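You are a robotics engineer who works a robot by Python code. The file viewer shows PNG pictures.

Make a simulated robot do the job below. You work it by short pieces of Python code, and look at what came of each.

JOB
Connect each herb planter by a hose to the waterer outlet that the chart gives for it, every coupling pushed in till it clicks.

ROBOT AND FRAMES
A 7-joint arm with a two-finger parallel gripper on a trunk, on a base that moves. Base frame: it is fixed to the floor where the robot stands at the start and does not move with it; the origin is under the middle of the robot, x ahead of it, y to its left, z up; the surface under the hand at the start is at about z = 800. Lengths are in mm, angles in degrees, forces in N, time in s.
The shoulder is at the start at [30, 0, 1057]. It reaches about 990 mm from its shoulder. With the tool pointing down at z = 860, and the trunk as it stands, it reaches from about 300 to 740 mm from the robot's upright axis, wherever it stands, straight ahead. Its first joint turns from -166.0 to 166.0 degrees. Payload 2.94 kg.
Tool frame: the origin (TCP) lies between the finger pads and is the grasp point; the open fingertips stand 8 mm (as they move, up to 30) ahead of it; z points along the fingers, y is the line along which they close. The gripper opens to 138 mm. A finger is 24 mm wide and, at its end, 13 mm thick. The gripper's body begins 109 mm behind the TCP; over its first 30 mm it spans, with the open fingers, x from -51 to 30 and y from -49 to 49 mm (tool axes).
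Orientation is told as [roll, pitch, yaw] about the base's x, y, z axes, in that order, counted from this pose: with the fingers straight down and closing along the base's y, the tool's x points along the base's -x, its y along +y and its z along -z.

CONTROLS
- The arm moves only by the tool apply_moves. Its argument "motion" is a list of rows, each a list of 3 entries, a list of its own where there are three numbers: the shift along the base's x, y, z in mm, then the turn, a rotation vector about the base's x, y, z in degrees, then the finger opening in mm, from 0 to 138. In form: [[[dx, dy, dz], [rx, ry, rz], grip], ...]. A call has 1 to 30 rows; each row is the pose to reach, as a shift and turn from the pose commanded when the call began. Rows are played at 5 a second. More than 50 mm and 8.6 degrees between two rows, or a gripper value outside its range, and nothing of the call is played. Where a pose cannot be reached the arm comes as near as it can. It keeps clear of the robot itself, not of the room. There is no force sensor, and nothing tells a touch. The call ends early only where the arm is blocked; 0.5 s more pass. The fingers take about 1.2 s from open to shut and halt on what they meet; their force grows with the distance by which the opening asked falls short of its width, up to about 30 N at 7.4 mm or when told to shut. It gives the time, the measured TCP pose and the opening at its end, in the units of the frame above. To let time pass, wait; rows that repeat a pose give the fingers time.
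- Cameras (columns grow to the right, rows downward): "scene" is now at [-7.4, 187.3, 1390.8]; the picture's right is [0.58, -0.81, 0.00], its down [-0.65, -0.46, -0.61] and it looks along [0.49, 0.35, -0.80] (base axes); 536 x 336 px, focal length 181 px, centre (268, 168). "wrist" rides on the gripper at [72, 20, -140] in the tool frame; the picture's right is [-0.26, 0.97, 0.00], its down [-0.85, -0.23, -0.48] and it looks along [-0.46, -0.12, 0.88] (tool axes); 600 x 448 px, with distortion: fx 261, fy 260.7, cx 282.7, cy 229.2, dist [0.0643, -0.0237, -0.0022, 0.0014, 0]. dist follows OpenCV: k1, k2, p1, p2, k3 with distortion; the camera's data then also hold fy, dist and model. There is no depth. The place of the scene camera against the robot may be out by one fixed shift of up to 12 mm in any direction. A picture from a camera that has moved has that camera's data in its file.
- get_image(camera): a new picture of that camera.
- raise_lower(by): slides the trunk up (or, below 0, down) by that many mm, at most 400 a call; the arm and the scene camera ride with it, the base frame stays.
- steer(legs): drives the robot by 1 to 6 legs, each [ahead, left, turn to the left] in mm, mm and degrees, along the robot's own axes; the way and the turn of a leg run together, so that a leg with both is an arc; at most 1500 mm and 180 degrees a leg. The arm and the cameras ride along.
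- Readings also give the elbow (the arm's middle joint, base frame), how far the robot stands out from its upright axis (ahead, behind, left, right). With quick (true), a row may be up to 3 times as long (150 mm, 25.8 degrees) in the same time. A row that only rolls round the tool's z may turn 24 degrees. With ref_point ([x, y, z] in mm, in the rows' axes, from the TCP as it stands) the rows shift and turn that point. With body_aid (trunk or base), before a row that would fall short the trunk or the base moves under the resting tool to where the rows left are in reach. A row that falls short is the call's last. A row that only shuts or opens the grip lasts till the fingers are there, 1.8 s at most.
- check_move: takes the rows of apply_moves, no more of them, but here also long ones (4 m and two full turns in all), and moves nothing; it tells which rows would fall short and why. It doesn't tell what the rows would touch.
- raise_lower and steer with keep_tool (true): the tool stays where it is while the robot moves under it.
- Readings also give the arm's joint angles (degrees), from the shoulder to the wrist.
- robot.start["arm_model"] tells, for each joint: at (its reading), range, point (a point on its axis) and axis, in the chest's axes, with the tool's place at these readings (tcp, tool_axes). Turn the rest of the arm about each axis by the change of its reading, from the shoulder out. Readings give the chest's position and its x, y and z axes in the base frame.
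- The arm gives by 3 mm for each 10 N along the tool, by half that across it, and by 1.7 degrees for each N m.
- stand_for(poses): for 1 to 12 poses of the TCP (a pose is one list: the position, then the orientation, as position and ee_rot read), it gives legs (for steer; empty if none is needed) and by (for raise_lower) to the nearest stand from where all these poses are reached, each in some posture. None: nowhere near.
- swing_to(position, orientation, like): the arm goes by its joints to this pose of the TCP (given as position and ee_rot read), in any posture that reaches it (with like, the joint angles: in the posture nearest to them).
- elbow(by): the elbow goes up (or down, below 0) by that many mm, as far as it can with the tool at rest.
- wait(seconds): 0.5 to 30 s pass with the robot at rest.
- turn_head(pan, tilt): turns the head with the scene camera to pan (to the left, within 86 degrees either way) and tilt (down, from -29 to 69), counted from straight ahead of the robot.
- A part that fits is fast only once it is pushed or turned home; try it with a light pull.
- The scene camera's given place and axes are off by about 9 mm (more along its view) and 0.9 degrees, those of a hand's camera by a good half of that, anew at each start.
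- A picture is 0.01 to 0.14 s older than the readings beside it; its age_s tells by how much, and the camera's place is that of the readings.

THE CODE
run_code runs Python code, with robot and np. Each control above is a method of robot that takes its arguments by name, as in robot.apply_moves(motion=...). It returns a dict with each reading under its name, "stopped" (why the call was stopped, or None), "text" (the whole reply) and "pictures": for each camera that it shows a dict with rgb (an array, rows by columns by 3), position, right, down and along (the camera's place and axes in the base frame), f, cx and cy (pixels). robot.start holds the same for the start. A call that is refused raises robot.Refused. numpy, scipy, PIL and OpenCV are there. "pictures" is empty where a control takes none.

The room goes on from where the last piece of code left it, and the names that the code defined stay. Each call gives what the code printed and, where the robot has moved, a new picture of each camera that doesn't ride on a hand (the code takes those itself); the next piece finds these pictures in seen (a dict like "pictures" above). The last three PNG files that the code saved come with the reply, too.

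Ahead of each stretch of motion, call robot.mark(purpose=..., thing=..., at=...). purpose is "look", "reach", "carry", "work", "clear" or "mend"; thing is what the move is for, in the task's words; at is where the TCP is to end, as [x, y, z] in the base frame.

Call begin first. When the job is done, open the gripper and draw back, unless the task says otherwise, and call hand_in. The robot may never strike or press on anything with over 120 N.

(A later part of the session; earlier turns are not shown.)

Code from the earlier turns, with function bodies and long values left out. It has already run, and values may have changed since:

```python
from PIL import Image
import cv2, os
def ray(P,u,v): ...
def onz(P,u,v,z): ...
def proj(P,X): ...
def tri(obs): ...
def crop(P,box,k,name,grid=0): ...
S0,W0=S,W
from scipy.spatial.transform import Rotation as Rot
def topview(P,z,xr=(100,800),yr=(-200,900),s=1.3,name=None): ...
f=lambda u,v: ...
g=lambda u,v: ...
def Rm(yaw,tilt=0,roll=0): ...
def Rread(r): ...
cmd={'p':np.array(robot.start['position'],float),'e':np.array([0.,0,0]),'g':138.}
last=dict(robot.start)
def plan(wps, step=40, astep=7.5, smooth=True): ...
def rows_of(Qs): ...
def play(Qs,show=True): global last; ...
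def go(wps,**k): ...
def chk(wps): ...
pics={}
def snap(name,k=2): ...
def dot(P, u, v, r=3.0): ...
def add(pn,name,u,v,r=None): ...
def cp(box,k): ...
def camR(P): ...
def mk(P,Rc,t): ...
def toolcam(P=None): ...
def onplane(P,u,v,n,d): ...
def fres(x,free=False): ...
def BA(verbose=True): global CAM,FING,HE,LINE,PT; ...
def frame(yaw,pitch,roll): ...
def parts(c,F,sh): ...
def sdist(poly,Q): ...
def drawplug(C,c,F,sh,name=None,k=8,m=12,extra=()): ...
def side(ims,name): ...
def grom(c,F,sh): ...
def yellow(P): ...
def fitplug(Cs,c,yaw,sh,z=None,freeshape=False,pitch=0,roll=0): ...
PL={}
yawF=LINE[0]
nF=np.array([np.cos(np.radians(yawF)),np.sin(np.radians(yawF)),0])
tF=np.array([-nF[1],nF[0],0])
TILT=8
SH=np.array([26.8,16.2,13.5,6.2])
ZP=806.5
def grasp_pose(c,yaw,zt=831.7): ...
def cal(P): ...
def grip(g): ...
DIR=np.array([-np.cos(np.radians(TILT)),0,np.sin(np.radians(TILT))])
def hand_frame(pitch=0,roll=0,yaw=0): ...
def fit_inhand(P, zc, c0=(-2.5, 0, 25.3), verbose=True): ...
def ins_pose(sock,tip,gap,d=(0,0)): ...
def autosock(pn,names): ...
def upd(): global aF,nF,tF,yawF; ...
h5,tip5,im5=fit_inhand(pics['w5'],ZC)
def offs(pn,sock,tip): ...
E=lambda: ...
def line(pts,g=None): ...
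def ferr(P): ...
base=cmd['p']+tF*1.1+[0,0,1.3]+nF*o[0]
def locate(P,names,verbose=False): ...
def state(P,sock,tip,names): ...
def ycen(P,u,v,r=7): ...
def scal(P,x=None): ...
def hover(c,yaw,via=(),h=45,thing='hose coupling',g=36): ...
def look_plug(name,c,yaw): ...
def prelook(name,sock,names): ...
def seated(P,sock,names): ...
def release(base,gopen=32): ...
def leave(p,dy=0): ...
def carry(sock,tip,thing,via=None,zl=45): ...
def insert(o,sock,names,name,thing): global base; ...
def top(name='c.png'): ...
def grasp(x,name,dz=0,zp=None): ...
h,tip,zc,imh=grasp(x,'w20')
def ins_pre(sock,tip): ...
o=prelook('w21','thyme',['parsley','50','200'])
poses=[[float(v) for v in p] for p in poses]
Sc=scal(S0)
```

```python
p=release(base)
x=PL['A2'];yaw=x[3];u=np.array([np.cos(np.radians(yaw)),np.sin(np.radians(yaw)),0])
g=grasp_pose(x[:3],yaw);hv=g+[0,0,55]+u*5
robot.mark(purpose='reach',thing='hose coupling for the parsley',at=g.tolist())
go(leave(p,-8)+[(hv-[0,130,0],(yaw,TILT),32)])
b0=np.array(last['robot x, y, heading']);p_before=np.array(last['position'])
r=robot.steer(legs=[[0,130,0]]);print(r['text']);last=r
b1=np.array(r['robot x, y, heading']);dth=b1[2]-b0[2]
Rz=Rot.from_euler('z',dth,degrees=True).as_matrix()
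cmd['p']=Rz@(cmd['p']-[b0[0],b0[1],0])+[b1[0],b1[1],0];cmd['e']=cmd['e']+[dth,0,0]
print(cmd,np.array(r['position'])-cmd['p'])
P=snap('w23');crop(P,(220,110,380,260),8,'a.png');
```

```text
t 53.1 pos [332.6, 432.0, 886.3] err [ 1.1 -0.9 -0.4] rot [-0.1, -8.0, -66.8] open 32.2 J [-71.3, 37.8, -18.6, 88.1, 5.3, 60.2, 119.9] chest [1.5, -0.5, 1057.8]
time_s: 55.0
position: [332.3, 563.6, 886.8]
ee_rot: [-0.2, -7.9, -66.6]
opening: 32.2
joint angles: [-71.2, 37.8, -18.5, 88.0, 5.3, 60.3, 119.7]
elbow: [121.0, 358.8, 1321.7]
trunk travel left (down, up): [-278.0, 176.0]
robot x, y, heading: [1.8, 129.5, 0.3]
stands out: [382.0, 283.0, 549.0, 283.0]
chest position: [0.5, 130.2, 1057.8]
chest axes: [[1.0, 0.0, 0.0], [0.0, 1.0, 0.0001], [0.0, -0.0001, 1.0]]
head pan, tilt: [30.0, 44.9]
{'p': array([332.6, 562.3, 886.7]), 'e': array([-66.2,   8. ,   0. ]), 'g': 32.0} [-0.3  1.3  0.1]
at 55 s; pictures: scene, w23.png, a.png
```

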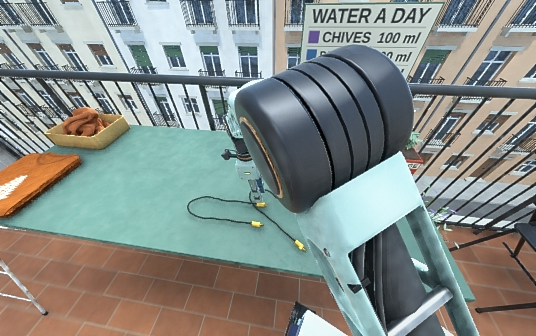

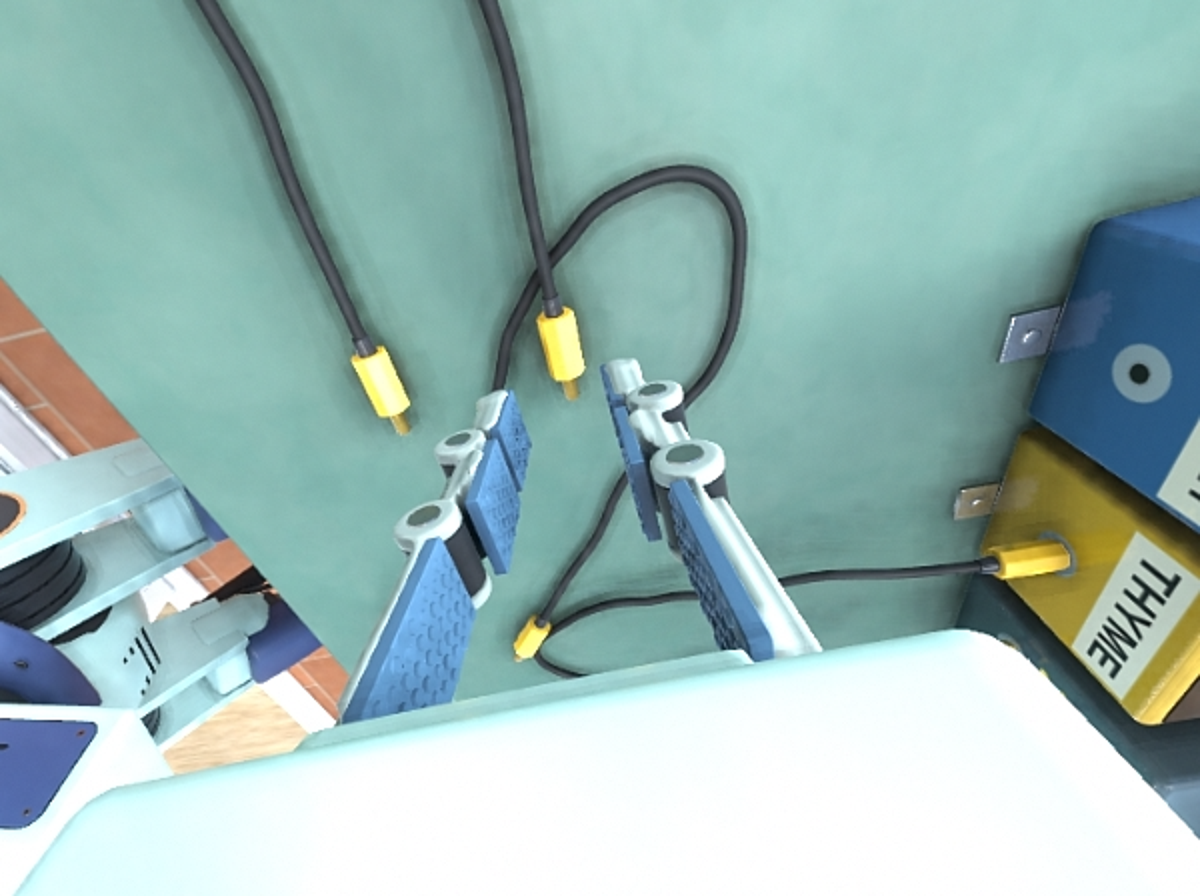

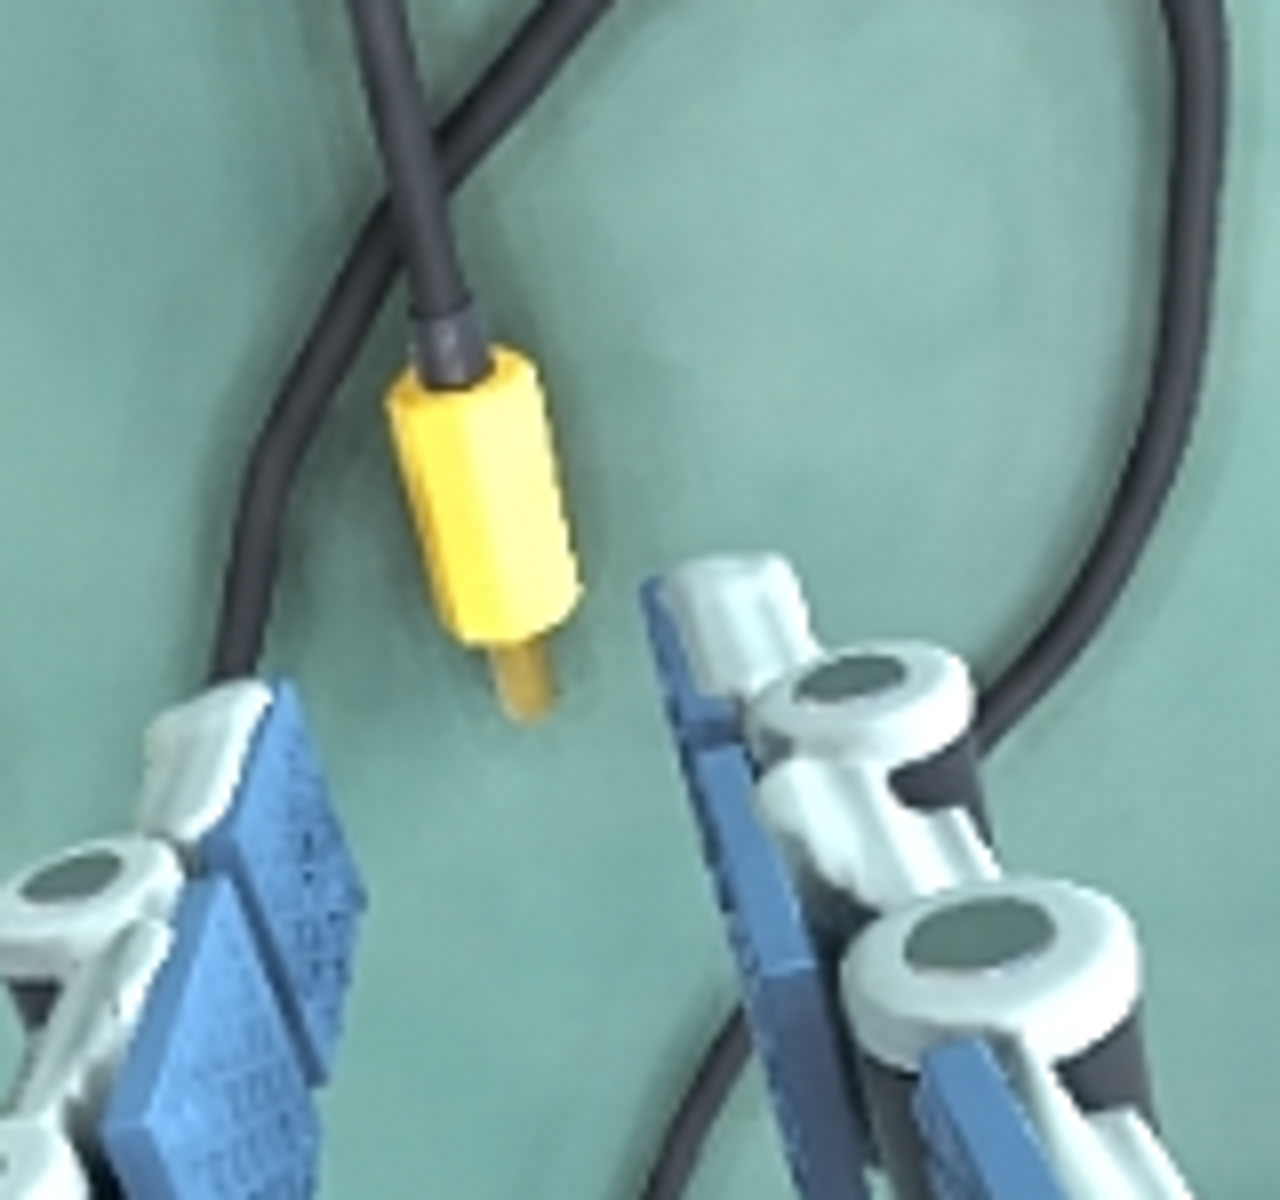

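```python
cmd['p']=hv+[-0.3,0.5,0];cmd['e']=np.array([yaw,TILT,0.]);P=pics['w23'];P['cmd']=dict(cmd)
C=locate(P,['parsley'],True);print(C['tcpf']-cal(P)['tcpf'],C['tcpf']-cmd['p'])
x=fitplug([C],[332,561,ZP],-66.5,SH,z=ZP);print(x)
print(fitplug([C,CAM['w15'],cal(pics['w19'])],x[:3],x[3],SH))
def local(C,x,name,half=60,s=8,z=801.5,gap=24):
    u=np.array([np.cos(np.radians(x[3])),np.sin(np.radians(x[3])),0]);l=np.array([-u[1],u[0],0])
    a=np.arange(half,-half,-1/s);A,B=np.meshgrid(a,a,indexing='ij')
    X=np.array([x[0],x[1],z])+A.reshape(-1,1)*u+B.reshape(-1,1)*l
    q=proj(C,X).astype('f4');im=cv2.remap(C['rgb'],q[:,0].reshape(A.shape),q[:,1].reshape(A.shape),cv2.INTER_CUBIC)
    pt=lambda a,b:(int((half-b)*s),int((half-a)*s))
    for k in range(-half,half+1,10):
        for j in range(-half,half+1,10): cv2.circle(im,pt(k,j),1,(255,255,255),-1)
    for sg in(1,-1): cv2.rectangle(im,pt(-16,sg*gap/2),pt(8,sg*(gap/2+13)),(255,0,0),1)
    cv2.rectangle(im,pt(-13,7.5),pt(13,-7.5),(255,0,255),1)
    Image.fromarray(im).save(name)
local(C,x,'a.png')
```

```text
['parsley'] px res [-0.  0.]
[ 0.4 -0.1 -0.1] [ 0.1 -0.6  0.3]
[332.2 561.8 806.5 -69.1   1.1   3.9  26.8  16.2  13.5   6.2]
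[332.4 561.2 805.  -68.    0.6   6.   26.8  16.2  13.5   6.2]
at 55 s; pictures: a.png
```

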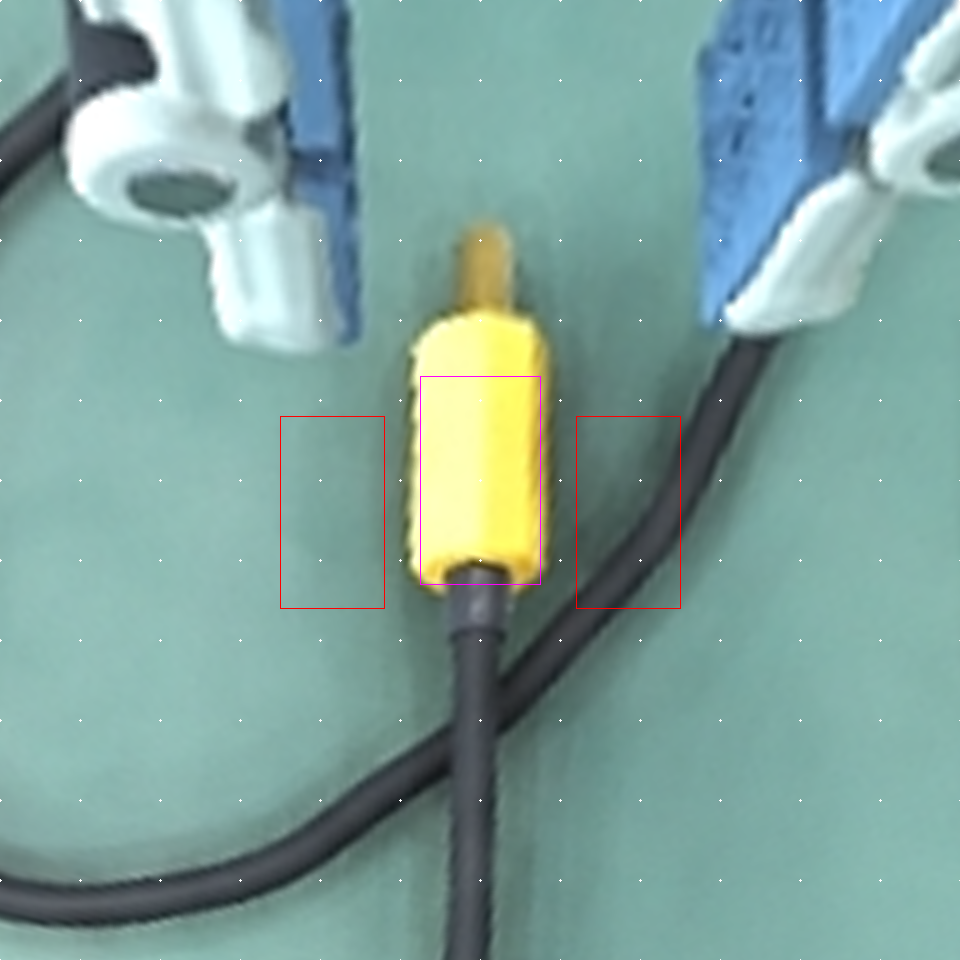

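```python
yaw=-68.6;u=np.array([np.cos(np.radians(yaw)),np.sin(np.radians(yaw)),0])
g=grasp_pose(x[:3],yaw,831.1)+[0,0.3,0]
Q=plan([(g+u*26+[0,0,22],(yaw,TILT),25)],step=22)
Q=list(Q)+[np.r_[g+u*a+[0,0,dz],yaw,TILT,0,25] for a,dz in[(26,8),(26,1),(25,0),(19,0),(12,0),(5,0),(0,0),(-0.5,0)]]
play(Q)
P=snap('w24',0);crop(P,(200,140,380,280),6,'a.png');C=cal(P)
y=fitplug([C],x[:3],x[3],SH,z=ZP);print(y,C['Rf'].T@(y[:3]-C['tcpf']))
```

```text
t 57.2 pos [331.3, 566.6, 830.6] err [ 1.6 -2.  -0.5] rot [-0.2, -8.0, -68.6] open 25.2 J [-70.9, 43.2, -17.8, 88.8, 7.1, 54.6, 121.5] chest [0.5, 130.5, 1057.8]
[330.1 568.6 806.5 -72.3   1.5  17.6  26.8  16.2  13.5   6.2] [ 4.5  0.5 24. ]
at 57 s; pictures: scene, a.png
```

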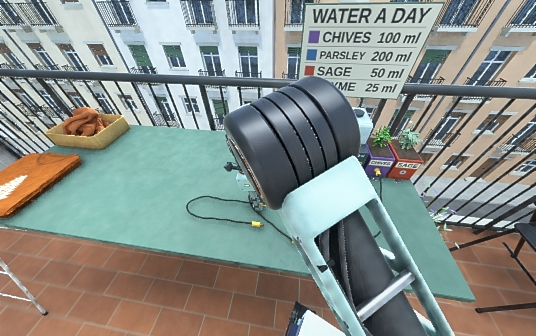

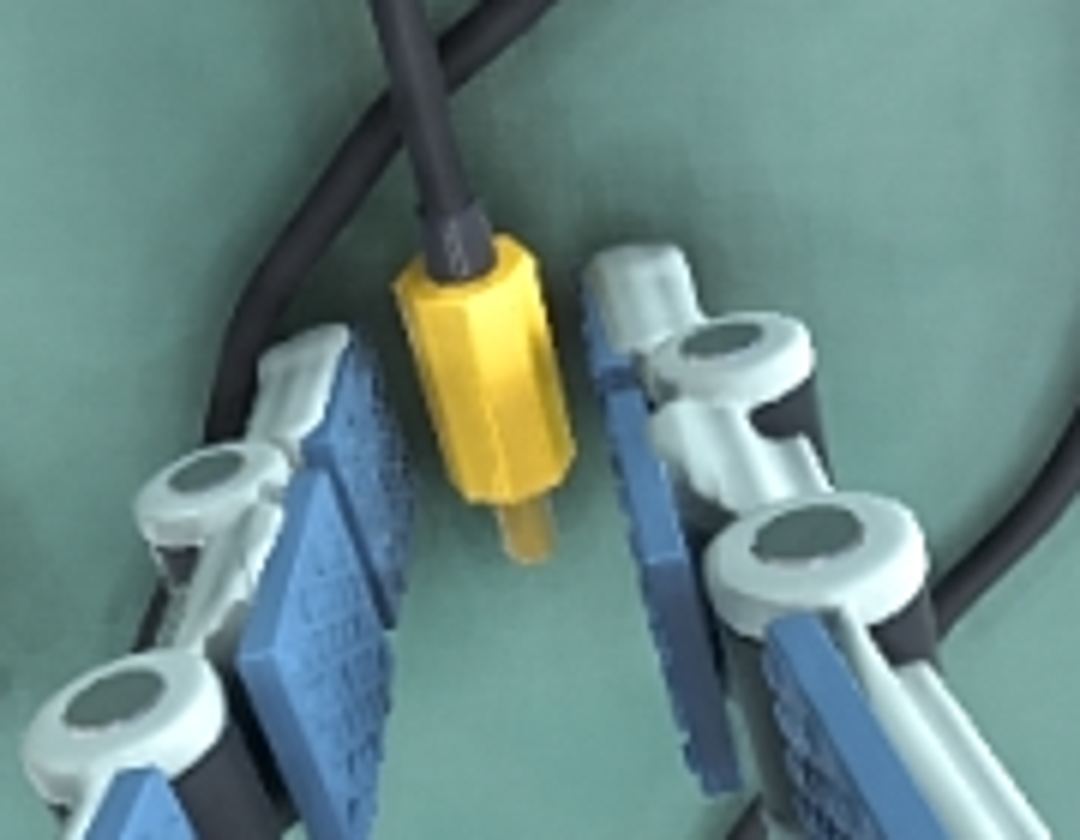

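```python
p=cmd['p'].copy();yaw=-71;u=np.array([np.cos(np.radians(yaw)),np.sin(np.radians(yaw)),0])
play([np.r_[p-u*a,yaw,TILT,0,21] for a in(3,6,8.5)])
P=snap('w25',0);crop(P,(200,140,380,280),6,'a.png');C=cal(P)
y=fitplug([C],y[:3],y[3],SH,z=ZP);print(y,C['Rf'].T@(y[:3]-C['tcpf']))
```

```text
t 58.1 pos [327.8, 575.7, 831.2] err [ 0.9 -1.   0.1] rot [-0.2, -8.0, -70.9] open 21.3 J [-71.4, 44.2, -18.1, 86.9, 7.8, 55.9, 123.9] chest [0.5, 130.6, 1057.8]
[327.4 574.1 806.5 -73.4   1.   16.   26.8  16.2  13.5   6.2] [ 0.5 -0.  24.4]
at 58 s; pictures: scene, a.png
```

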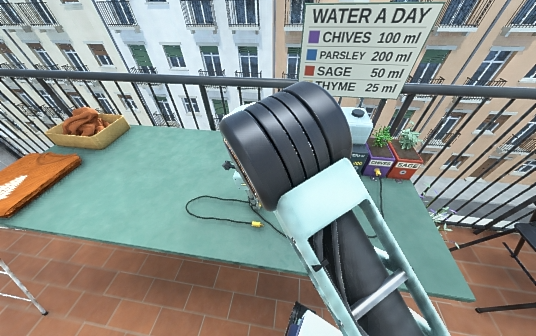

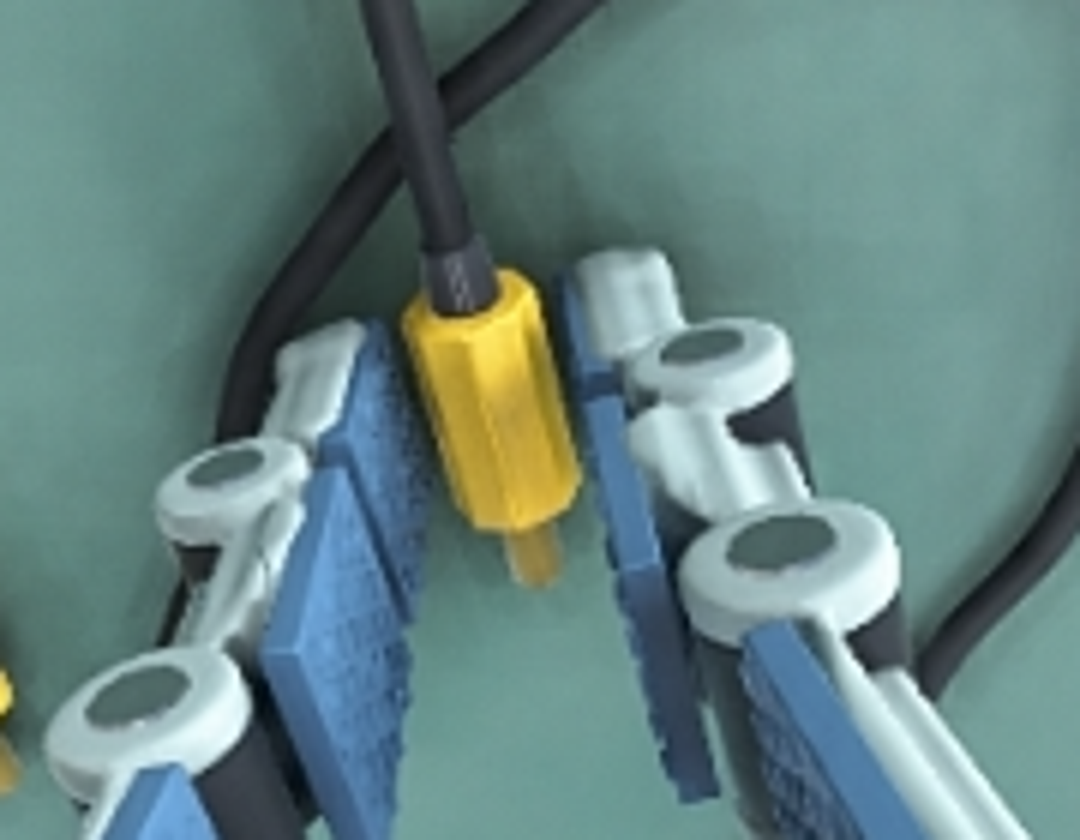

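```python
p=cmd['p'].copy();yaw=-72.5;u=np.array([np.cos(np.radians(yaw)),np.sin(np.radians(yaw)),0])
play([np.r_[p-u*a,yaw,TILT,0,21] for a in(4.5,4.5)],show=False);grip(0)
P=snap('w26',0);C=cal(P);zc=(C['tcpf'][2]+P['tcp'][2]+cmd['p'][2])/3-ZP
h,t_,imh=fit_inhand(P,zc);tip=h[:3]+DIR*(SH[0]/2+SH[2]);print(tip);side([im5,imh],'b.png');crop(P,(200,140,380,280),6,'a.png');
```

```text
t 59.5 pos [325.0, 581.1, 831.1] err [-0.5  0.1  0. ] rot [-0.3, -8.0, -72.4] open 15.9 J [-71.9, 44.7, -18.3, 86.0, 8.2, 56.5, 125.6] chest [0.5, 130.5, 1057.8]
inhand [-3.5  0.4 25.5  0.5  0.1 -2.2] tip [-30.1  -0.7  29.1]
[-30.1   0.4  29.3]
at 60 s; pictures: scene, b.png, a.png
```

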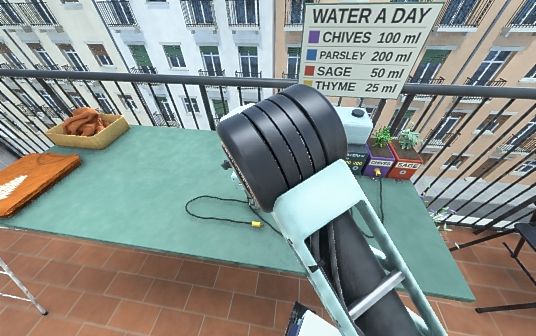

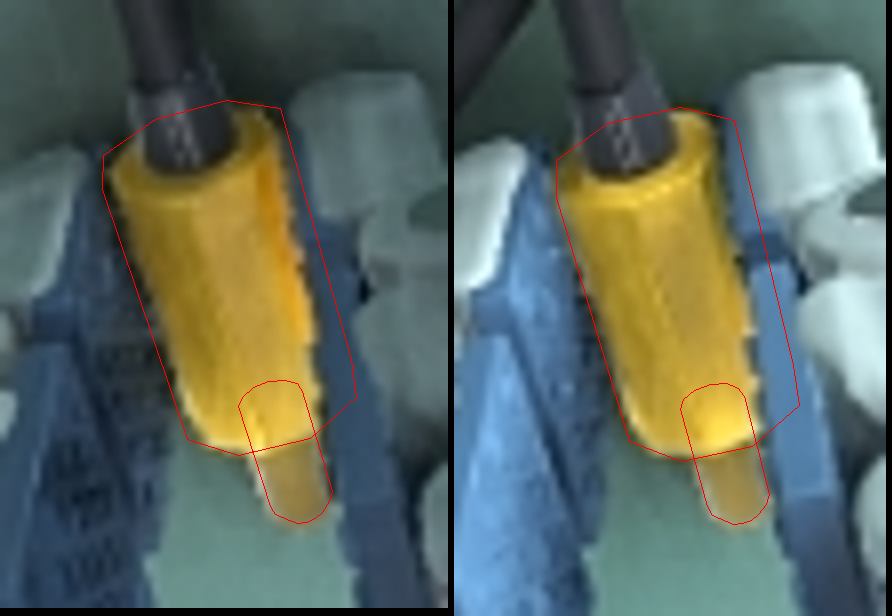

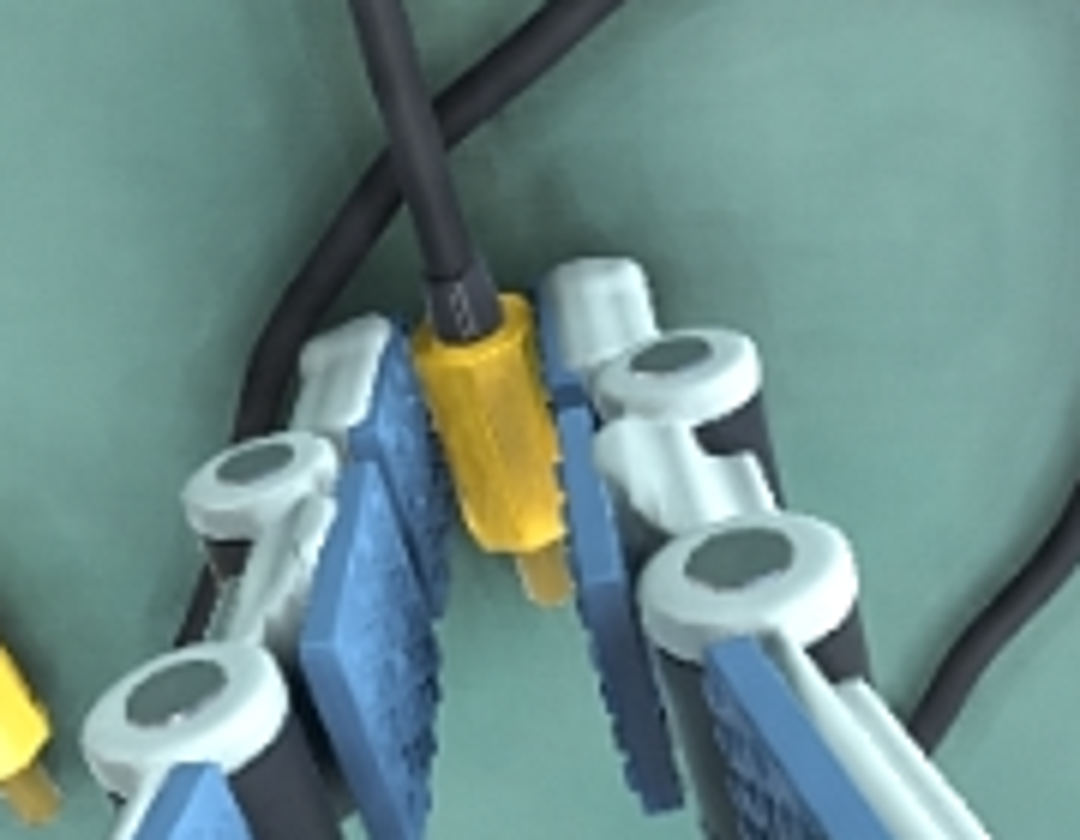

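```python
tip[1]=-0.1
def ins_pre(sock,tip): return ins_pose(sock,tip,8,d=(0.7,0.4))
pre=ins_pre('parsley',tip);p0=cmd['p'].copy();y0=cmd['e'][0]
via=[(p0+[20,5,70],(y0+15,TILT),0),(pre-nF*90+[0,0,45]+tF*15,(yawF-22,TILT),0)]
chk(via+[(pre+nF*27,(yawF,TILT),0)])
carry('parsley',tip,'hose coupling to the parsley planter',via=via)
o=prelook('w27','parsley',['50'])
```

```text
every row is in reach
t 62.8 pos [515.5, 575.2, 867.7] err [ 1.6 -1.   0. ] rot [-0.2, -8.3, 21.2] open 15.9 J [-42.6, 49.4, 2.3, 67.8, -6.3, 55.4, 26.1] chest [0.2, 130.4, 1057.8]
inhand [-3.7 -0.2 25.6  0.4 -9.6  0.2] tip [-30.4  -0.1  29.1]
['50'] px res [-0.  -0.1]
socket-tip(in,left,up) [ 7.5  0.  -0.7] tcp-cmd [ 0.4 -0.6  0.1] rot [-0.1 -0.2 -0.1]
at 63 s; pictures: scene, w27.png, b.png
```

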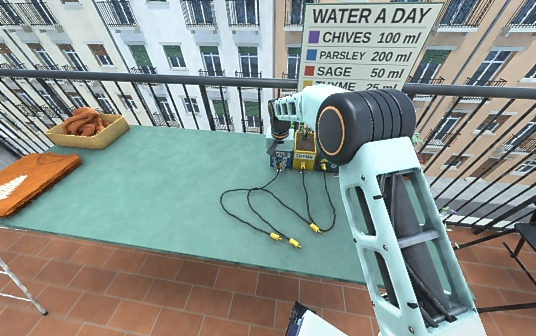

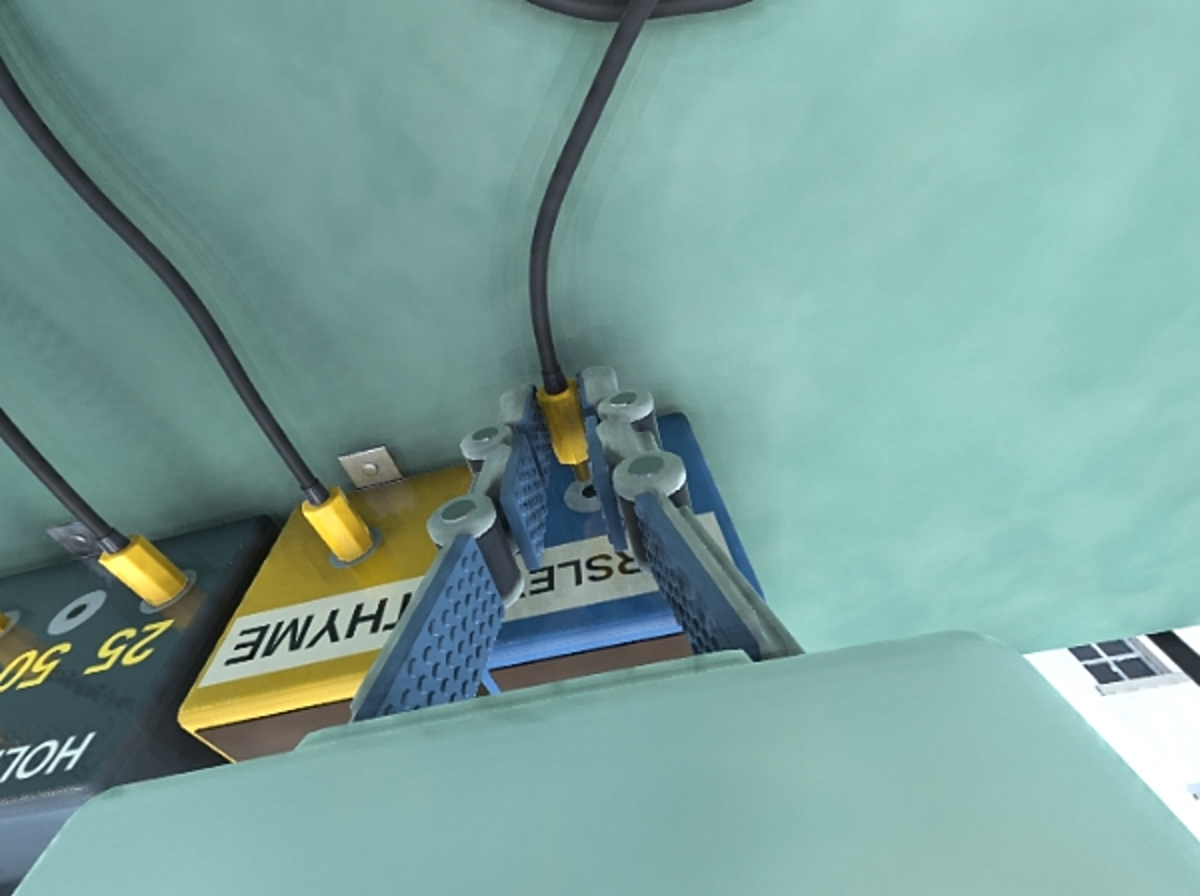

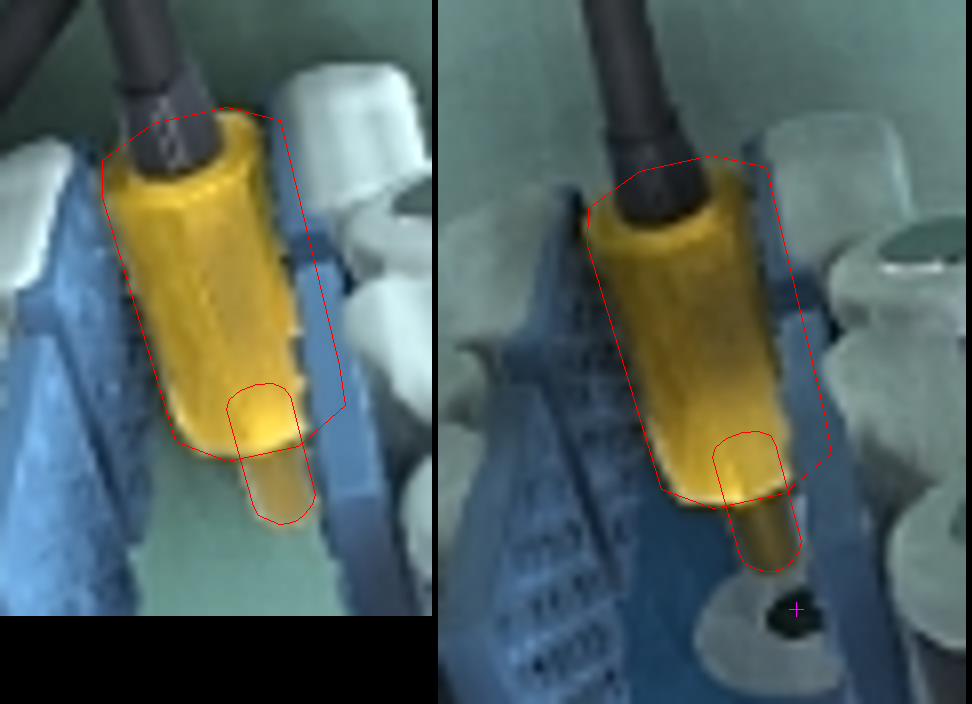

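```python
print(insert(o+[0.4,0,0.4],'parsley',['50'],'w28','hose coupling into the parsley planter'))
Sa=top()
```

```text
t 64.9 pos [535.3, 585.0, 869.5] err [-2.4 -0.8  1.5] rot [-0.6, -7.7, 21.1] open 15.9 J [-42.1, 53.8, 2.4, 59.2, -6.1, 60.3, 25.1] chest [-0.7, 130.5, 1057.3]
['50'] px res [ 0.  -0.1]
socket-tip(in,left,up) [-13.   -1.   -1.5] tcp-cmd [-4.5  0.2  1. ] rot [-0.5  0.2 -0.2]
t 65.6 pos [535.0, 584.7, 869.0] err [4.8 1.8 1. ] rot [-0.2, -8.6, 21.1] open 15.9 J [-42.1, 52.5, 2.4, 61.7, -6.3, 58.1, 25.3] chest [0.4, 130.6, 1056.7]
['50'] px res [-0. -0.]
socket-tip(in,left,up) [-13.5  -1.1  -1.2] tcp-cmd [3.6 0.3 0.2] rot [ 0.  -0.5 -0.2]
True
at 66 s; pictures: scene, a.png, c.png
```

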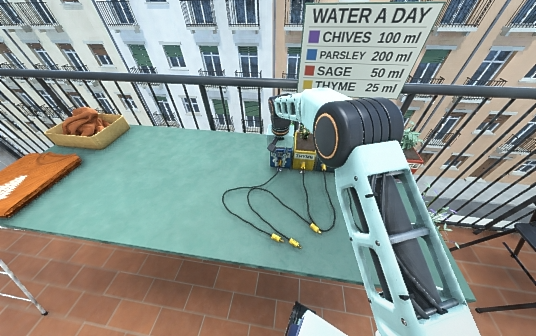

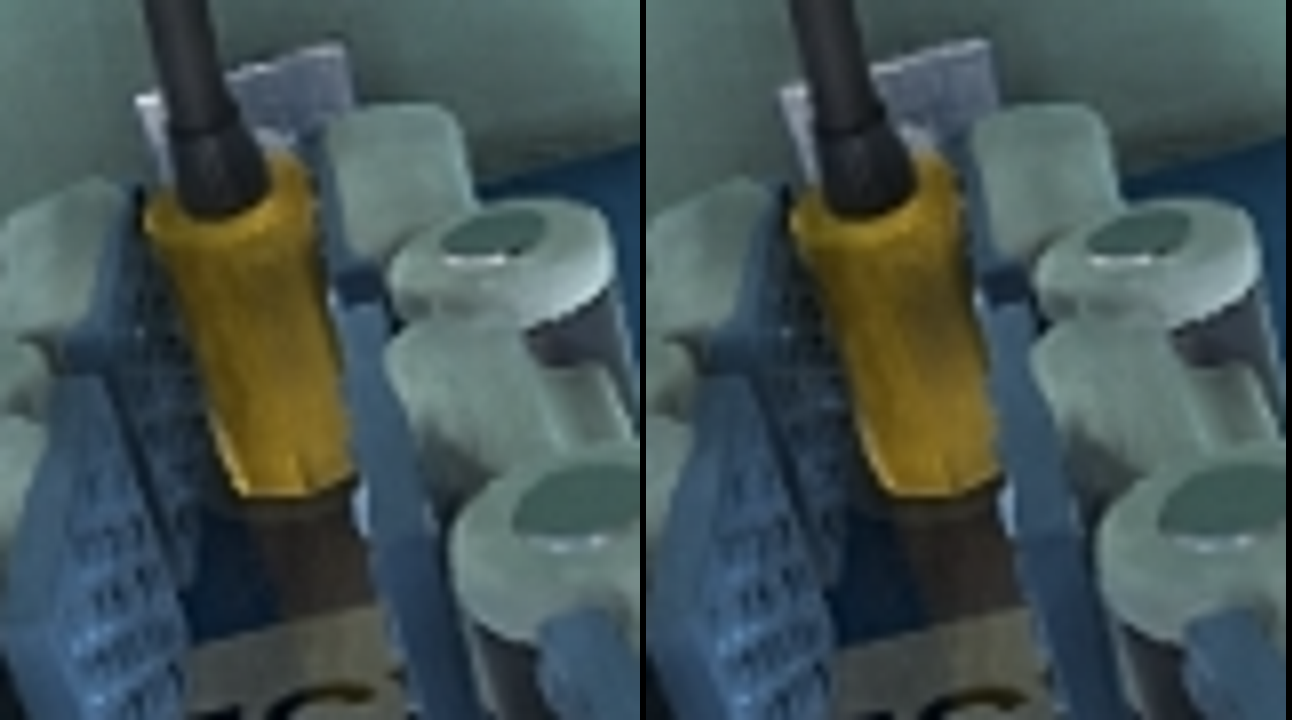

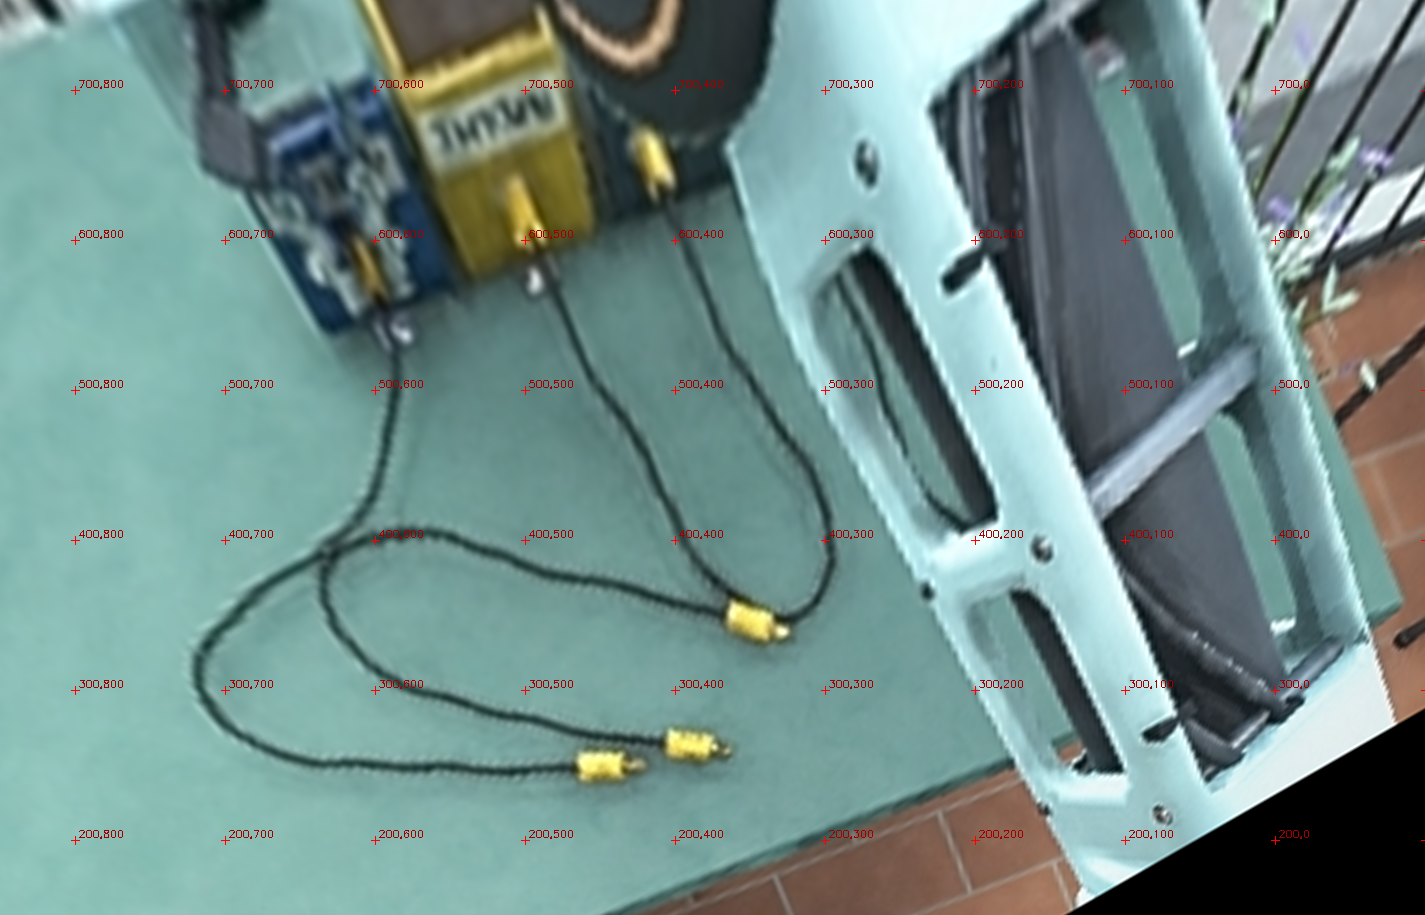

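```python
p=release(base+nF*-0.6)
hover([343,349],-106,via=leave(p,-8),thing='hose coupling for the 50 ml outlet',g=30,h=50)
x=look_plug('w29',[343,349],-106);C=cal(pics['w29']);local(C,x,'a.png')
```

```text
t 70.4 pos [346.4, 360.9, 881.6] err [ 0.2  0.8 -0.1] rot [-0.3, -7.9, -105.9] open 29.6 J [-63.6, 22.8, -29.0, 116.4, 8.1, 50.2, 136.3] chest [1.1, 131.0, 1057.6]
[ 343.5  349.2  806.5 -107.1    0.9   17.6   26.8   16.2   13.5    6.2]
at 70 s; pictures: scene, w29.png, b.png, a.png
```

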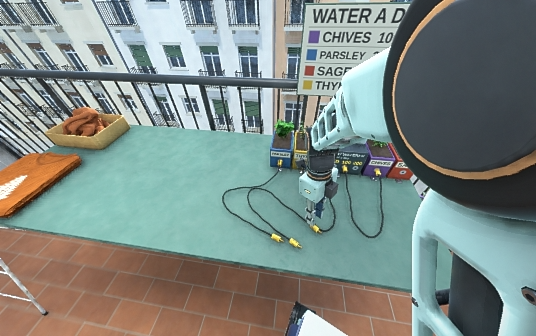

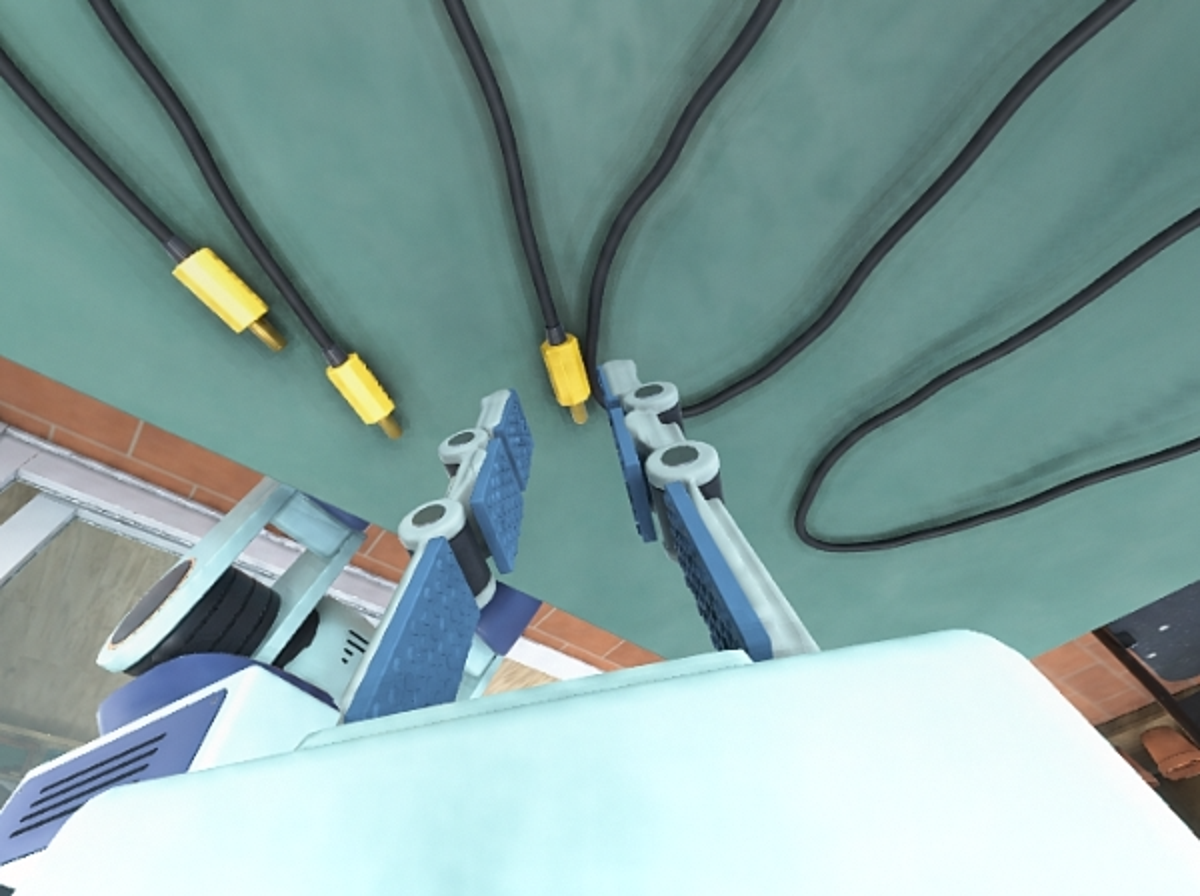

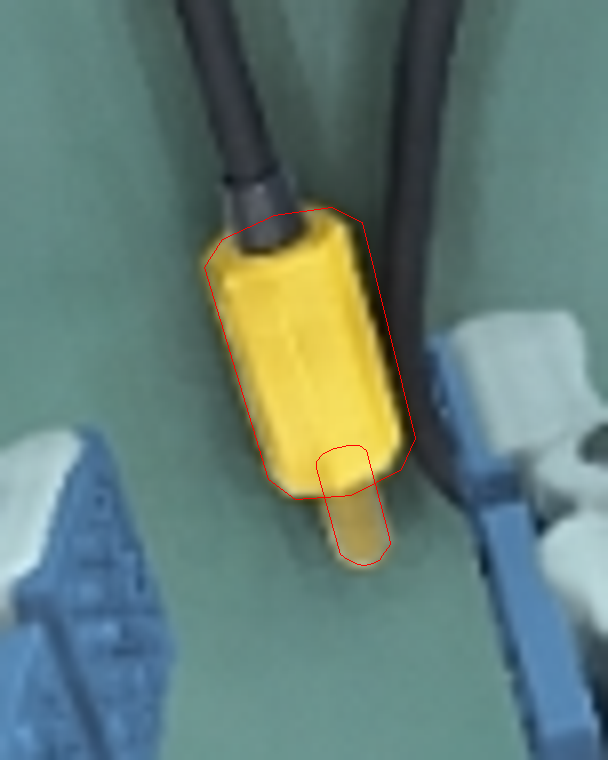

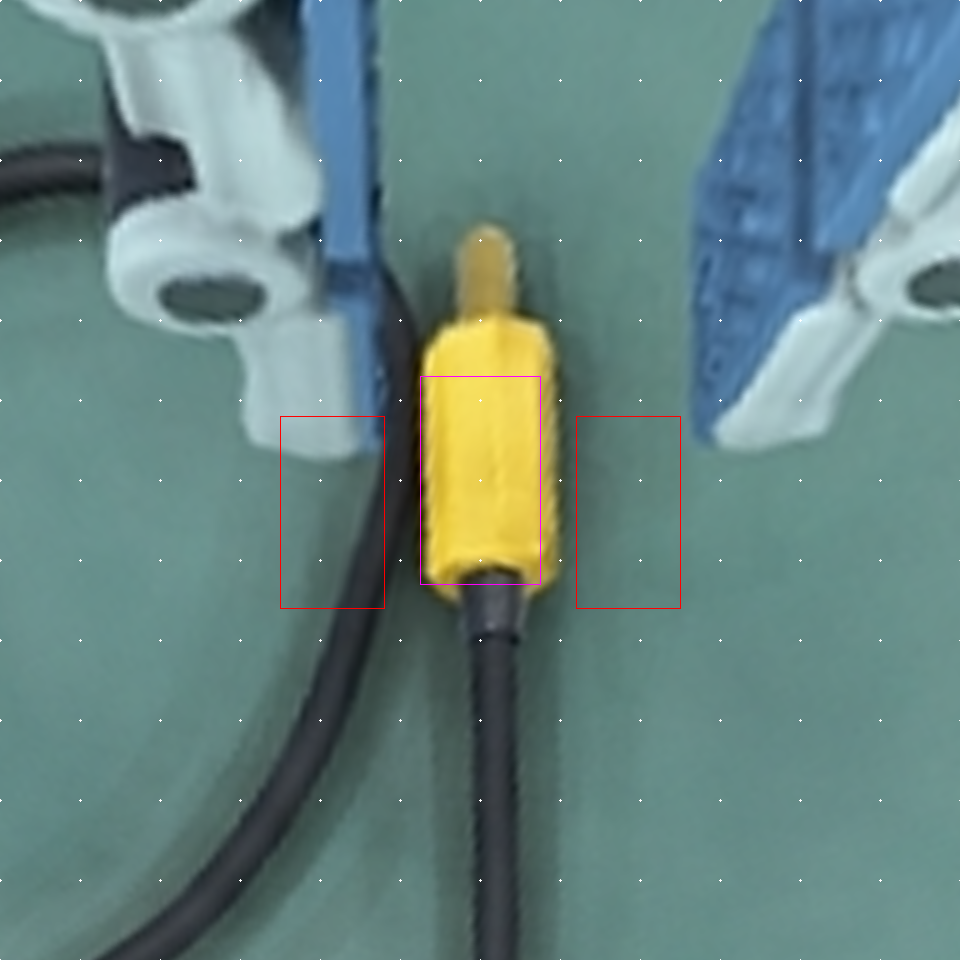

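```python
yaw=-106.5;u=np.array([np.cos(np.radians(yaw)),np.sin(np.radians(yaw)),0]);l=np.array([-u[1],u[0],0])
g=grasp_pose(x[:3],yaw,831.5)-u*0.5
Q=[np.r_[g+l*b+[0,0,dz],yaw,TILT,0,26] for b,dz in[(0,32),(0,16),(0,7),(-2,5.2),(-9,5),(-16,5),(-23,5),(-27,4.5),(-26,1),(-24,0),(-24,0)]]
play(Q)
P=snap('w30',0);crop(P,(200,140,380,280),6,'a.png');C=cal(P)
c=C['tcpf']+C['Rf']@[-3,2,25.5]
y=fitplug([C],c,yaw,SH,z=ZP);print(y,C['Rf'].T@(y[:3]-C['tcpf']))
```

```text
t 72.7 pos [322.6, 362.8, 833.3] err [0.1 0.1 1.8] rot [-0.3, -7.9, -106.3] open 25.5 J [-64.4, 26.8, -26.8, 121.2, 11.2, 42.0, 137.0] chest [0.8, 130.7, 1057.7]
[ 321.5  358.   806.5 -112.1    2.3   17.7   26.8   16.2   13.5    6.2] [-1.4  1.6 26.4]
at 73 s; pictures: scene, a.png
```

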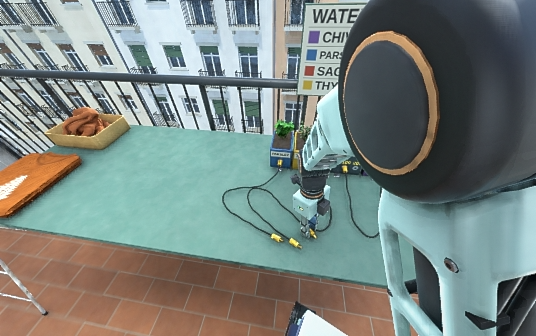

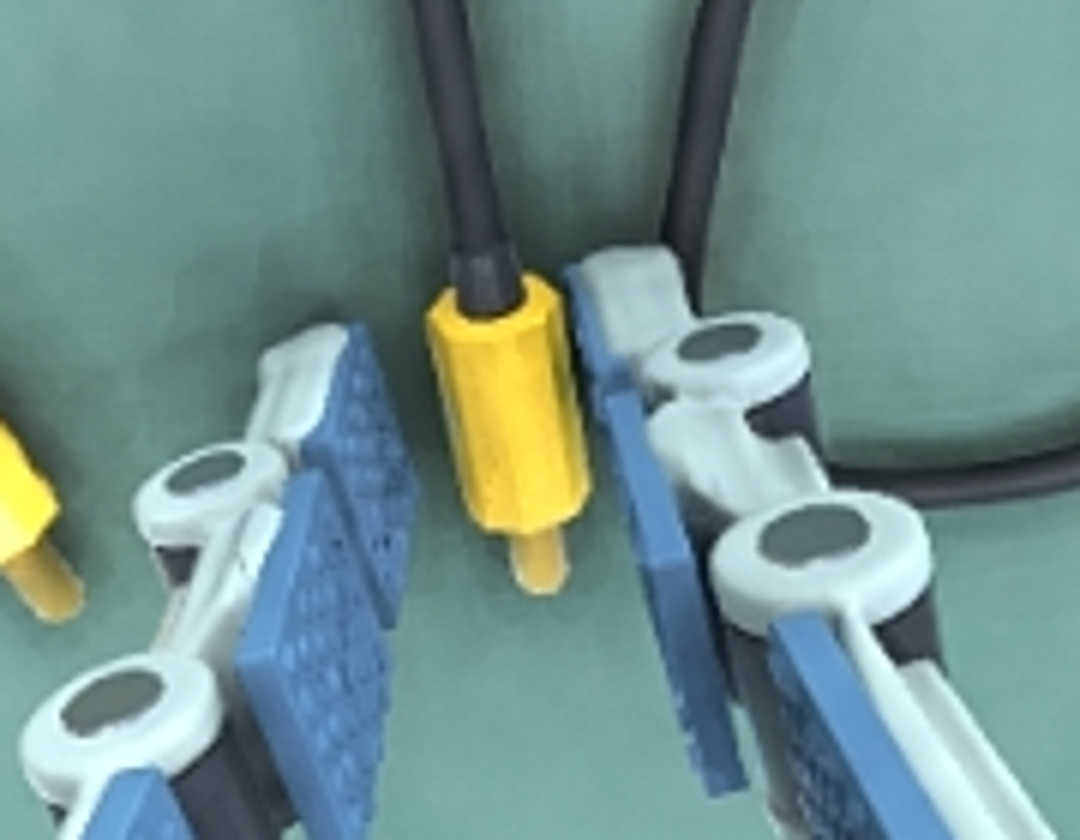

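```python
p=cmd['p']-u*2-l*2.5+[0,0,-0.6]
play([np.r_[p,-110,TILT,0,26]]*2,show=False);grip(0)
P=snap('w31',0);C=cal(P);print(C['tcpf']-cmd['p']);zc=(C['tcpf'][2]+P['tcp'][2]+cmd['p'][2]+.3)/3-ZP
h,t_,imh=fit_inhand(P,zc);tip=h[:3]+DIR*(SH[0]/2+SH[2]);print(tip);side([im5,imh],'b.png');crop(P,(200,140,380,280),6,'a.png');
```

```text
t 73.8 pos [321.4, 365.4, 831.7] err [0.7 0.1 0.8] rot [0.1, -8.1, -110.0] open 16.2 J [-65.2, 27.3, -27.4, 120.9, 12.0, 42.2, 140.2] chest [1.1, 130.9, 1057.6]
[-0.8  0.3  0.8]
inhand [-4.1  0.3 25.9  2.2 -4.  -1.4] tip [-30.9  -0.4  28.6]
[-30.8   0.3  29.6]
at 74 s; pictures: scene, b.png, a.png
```

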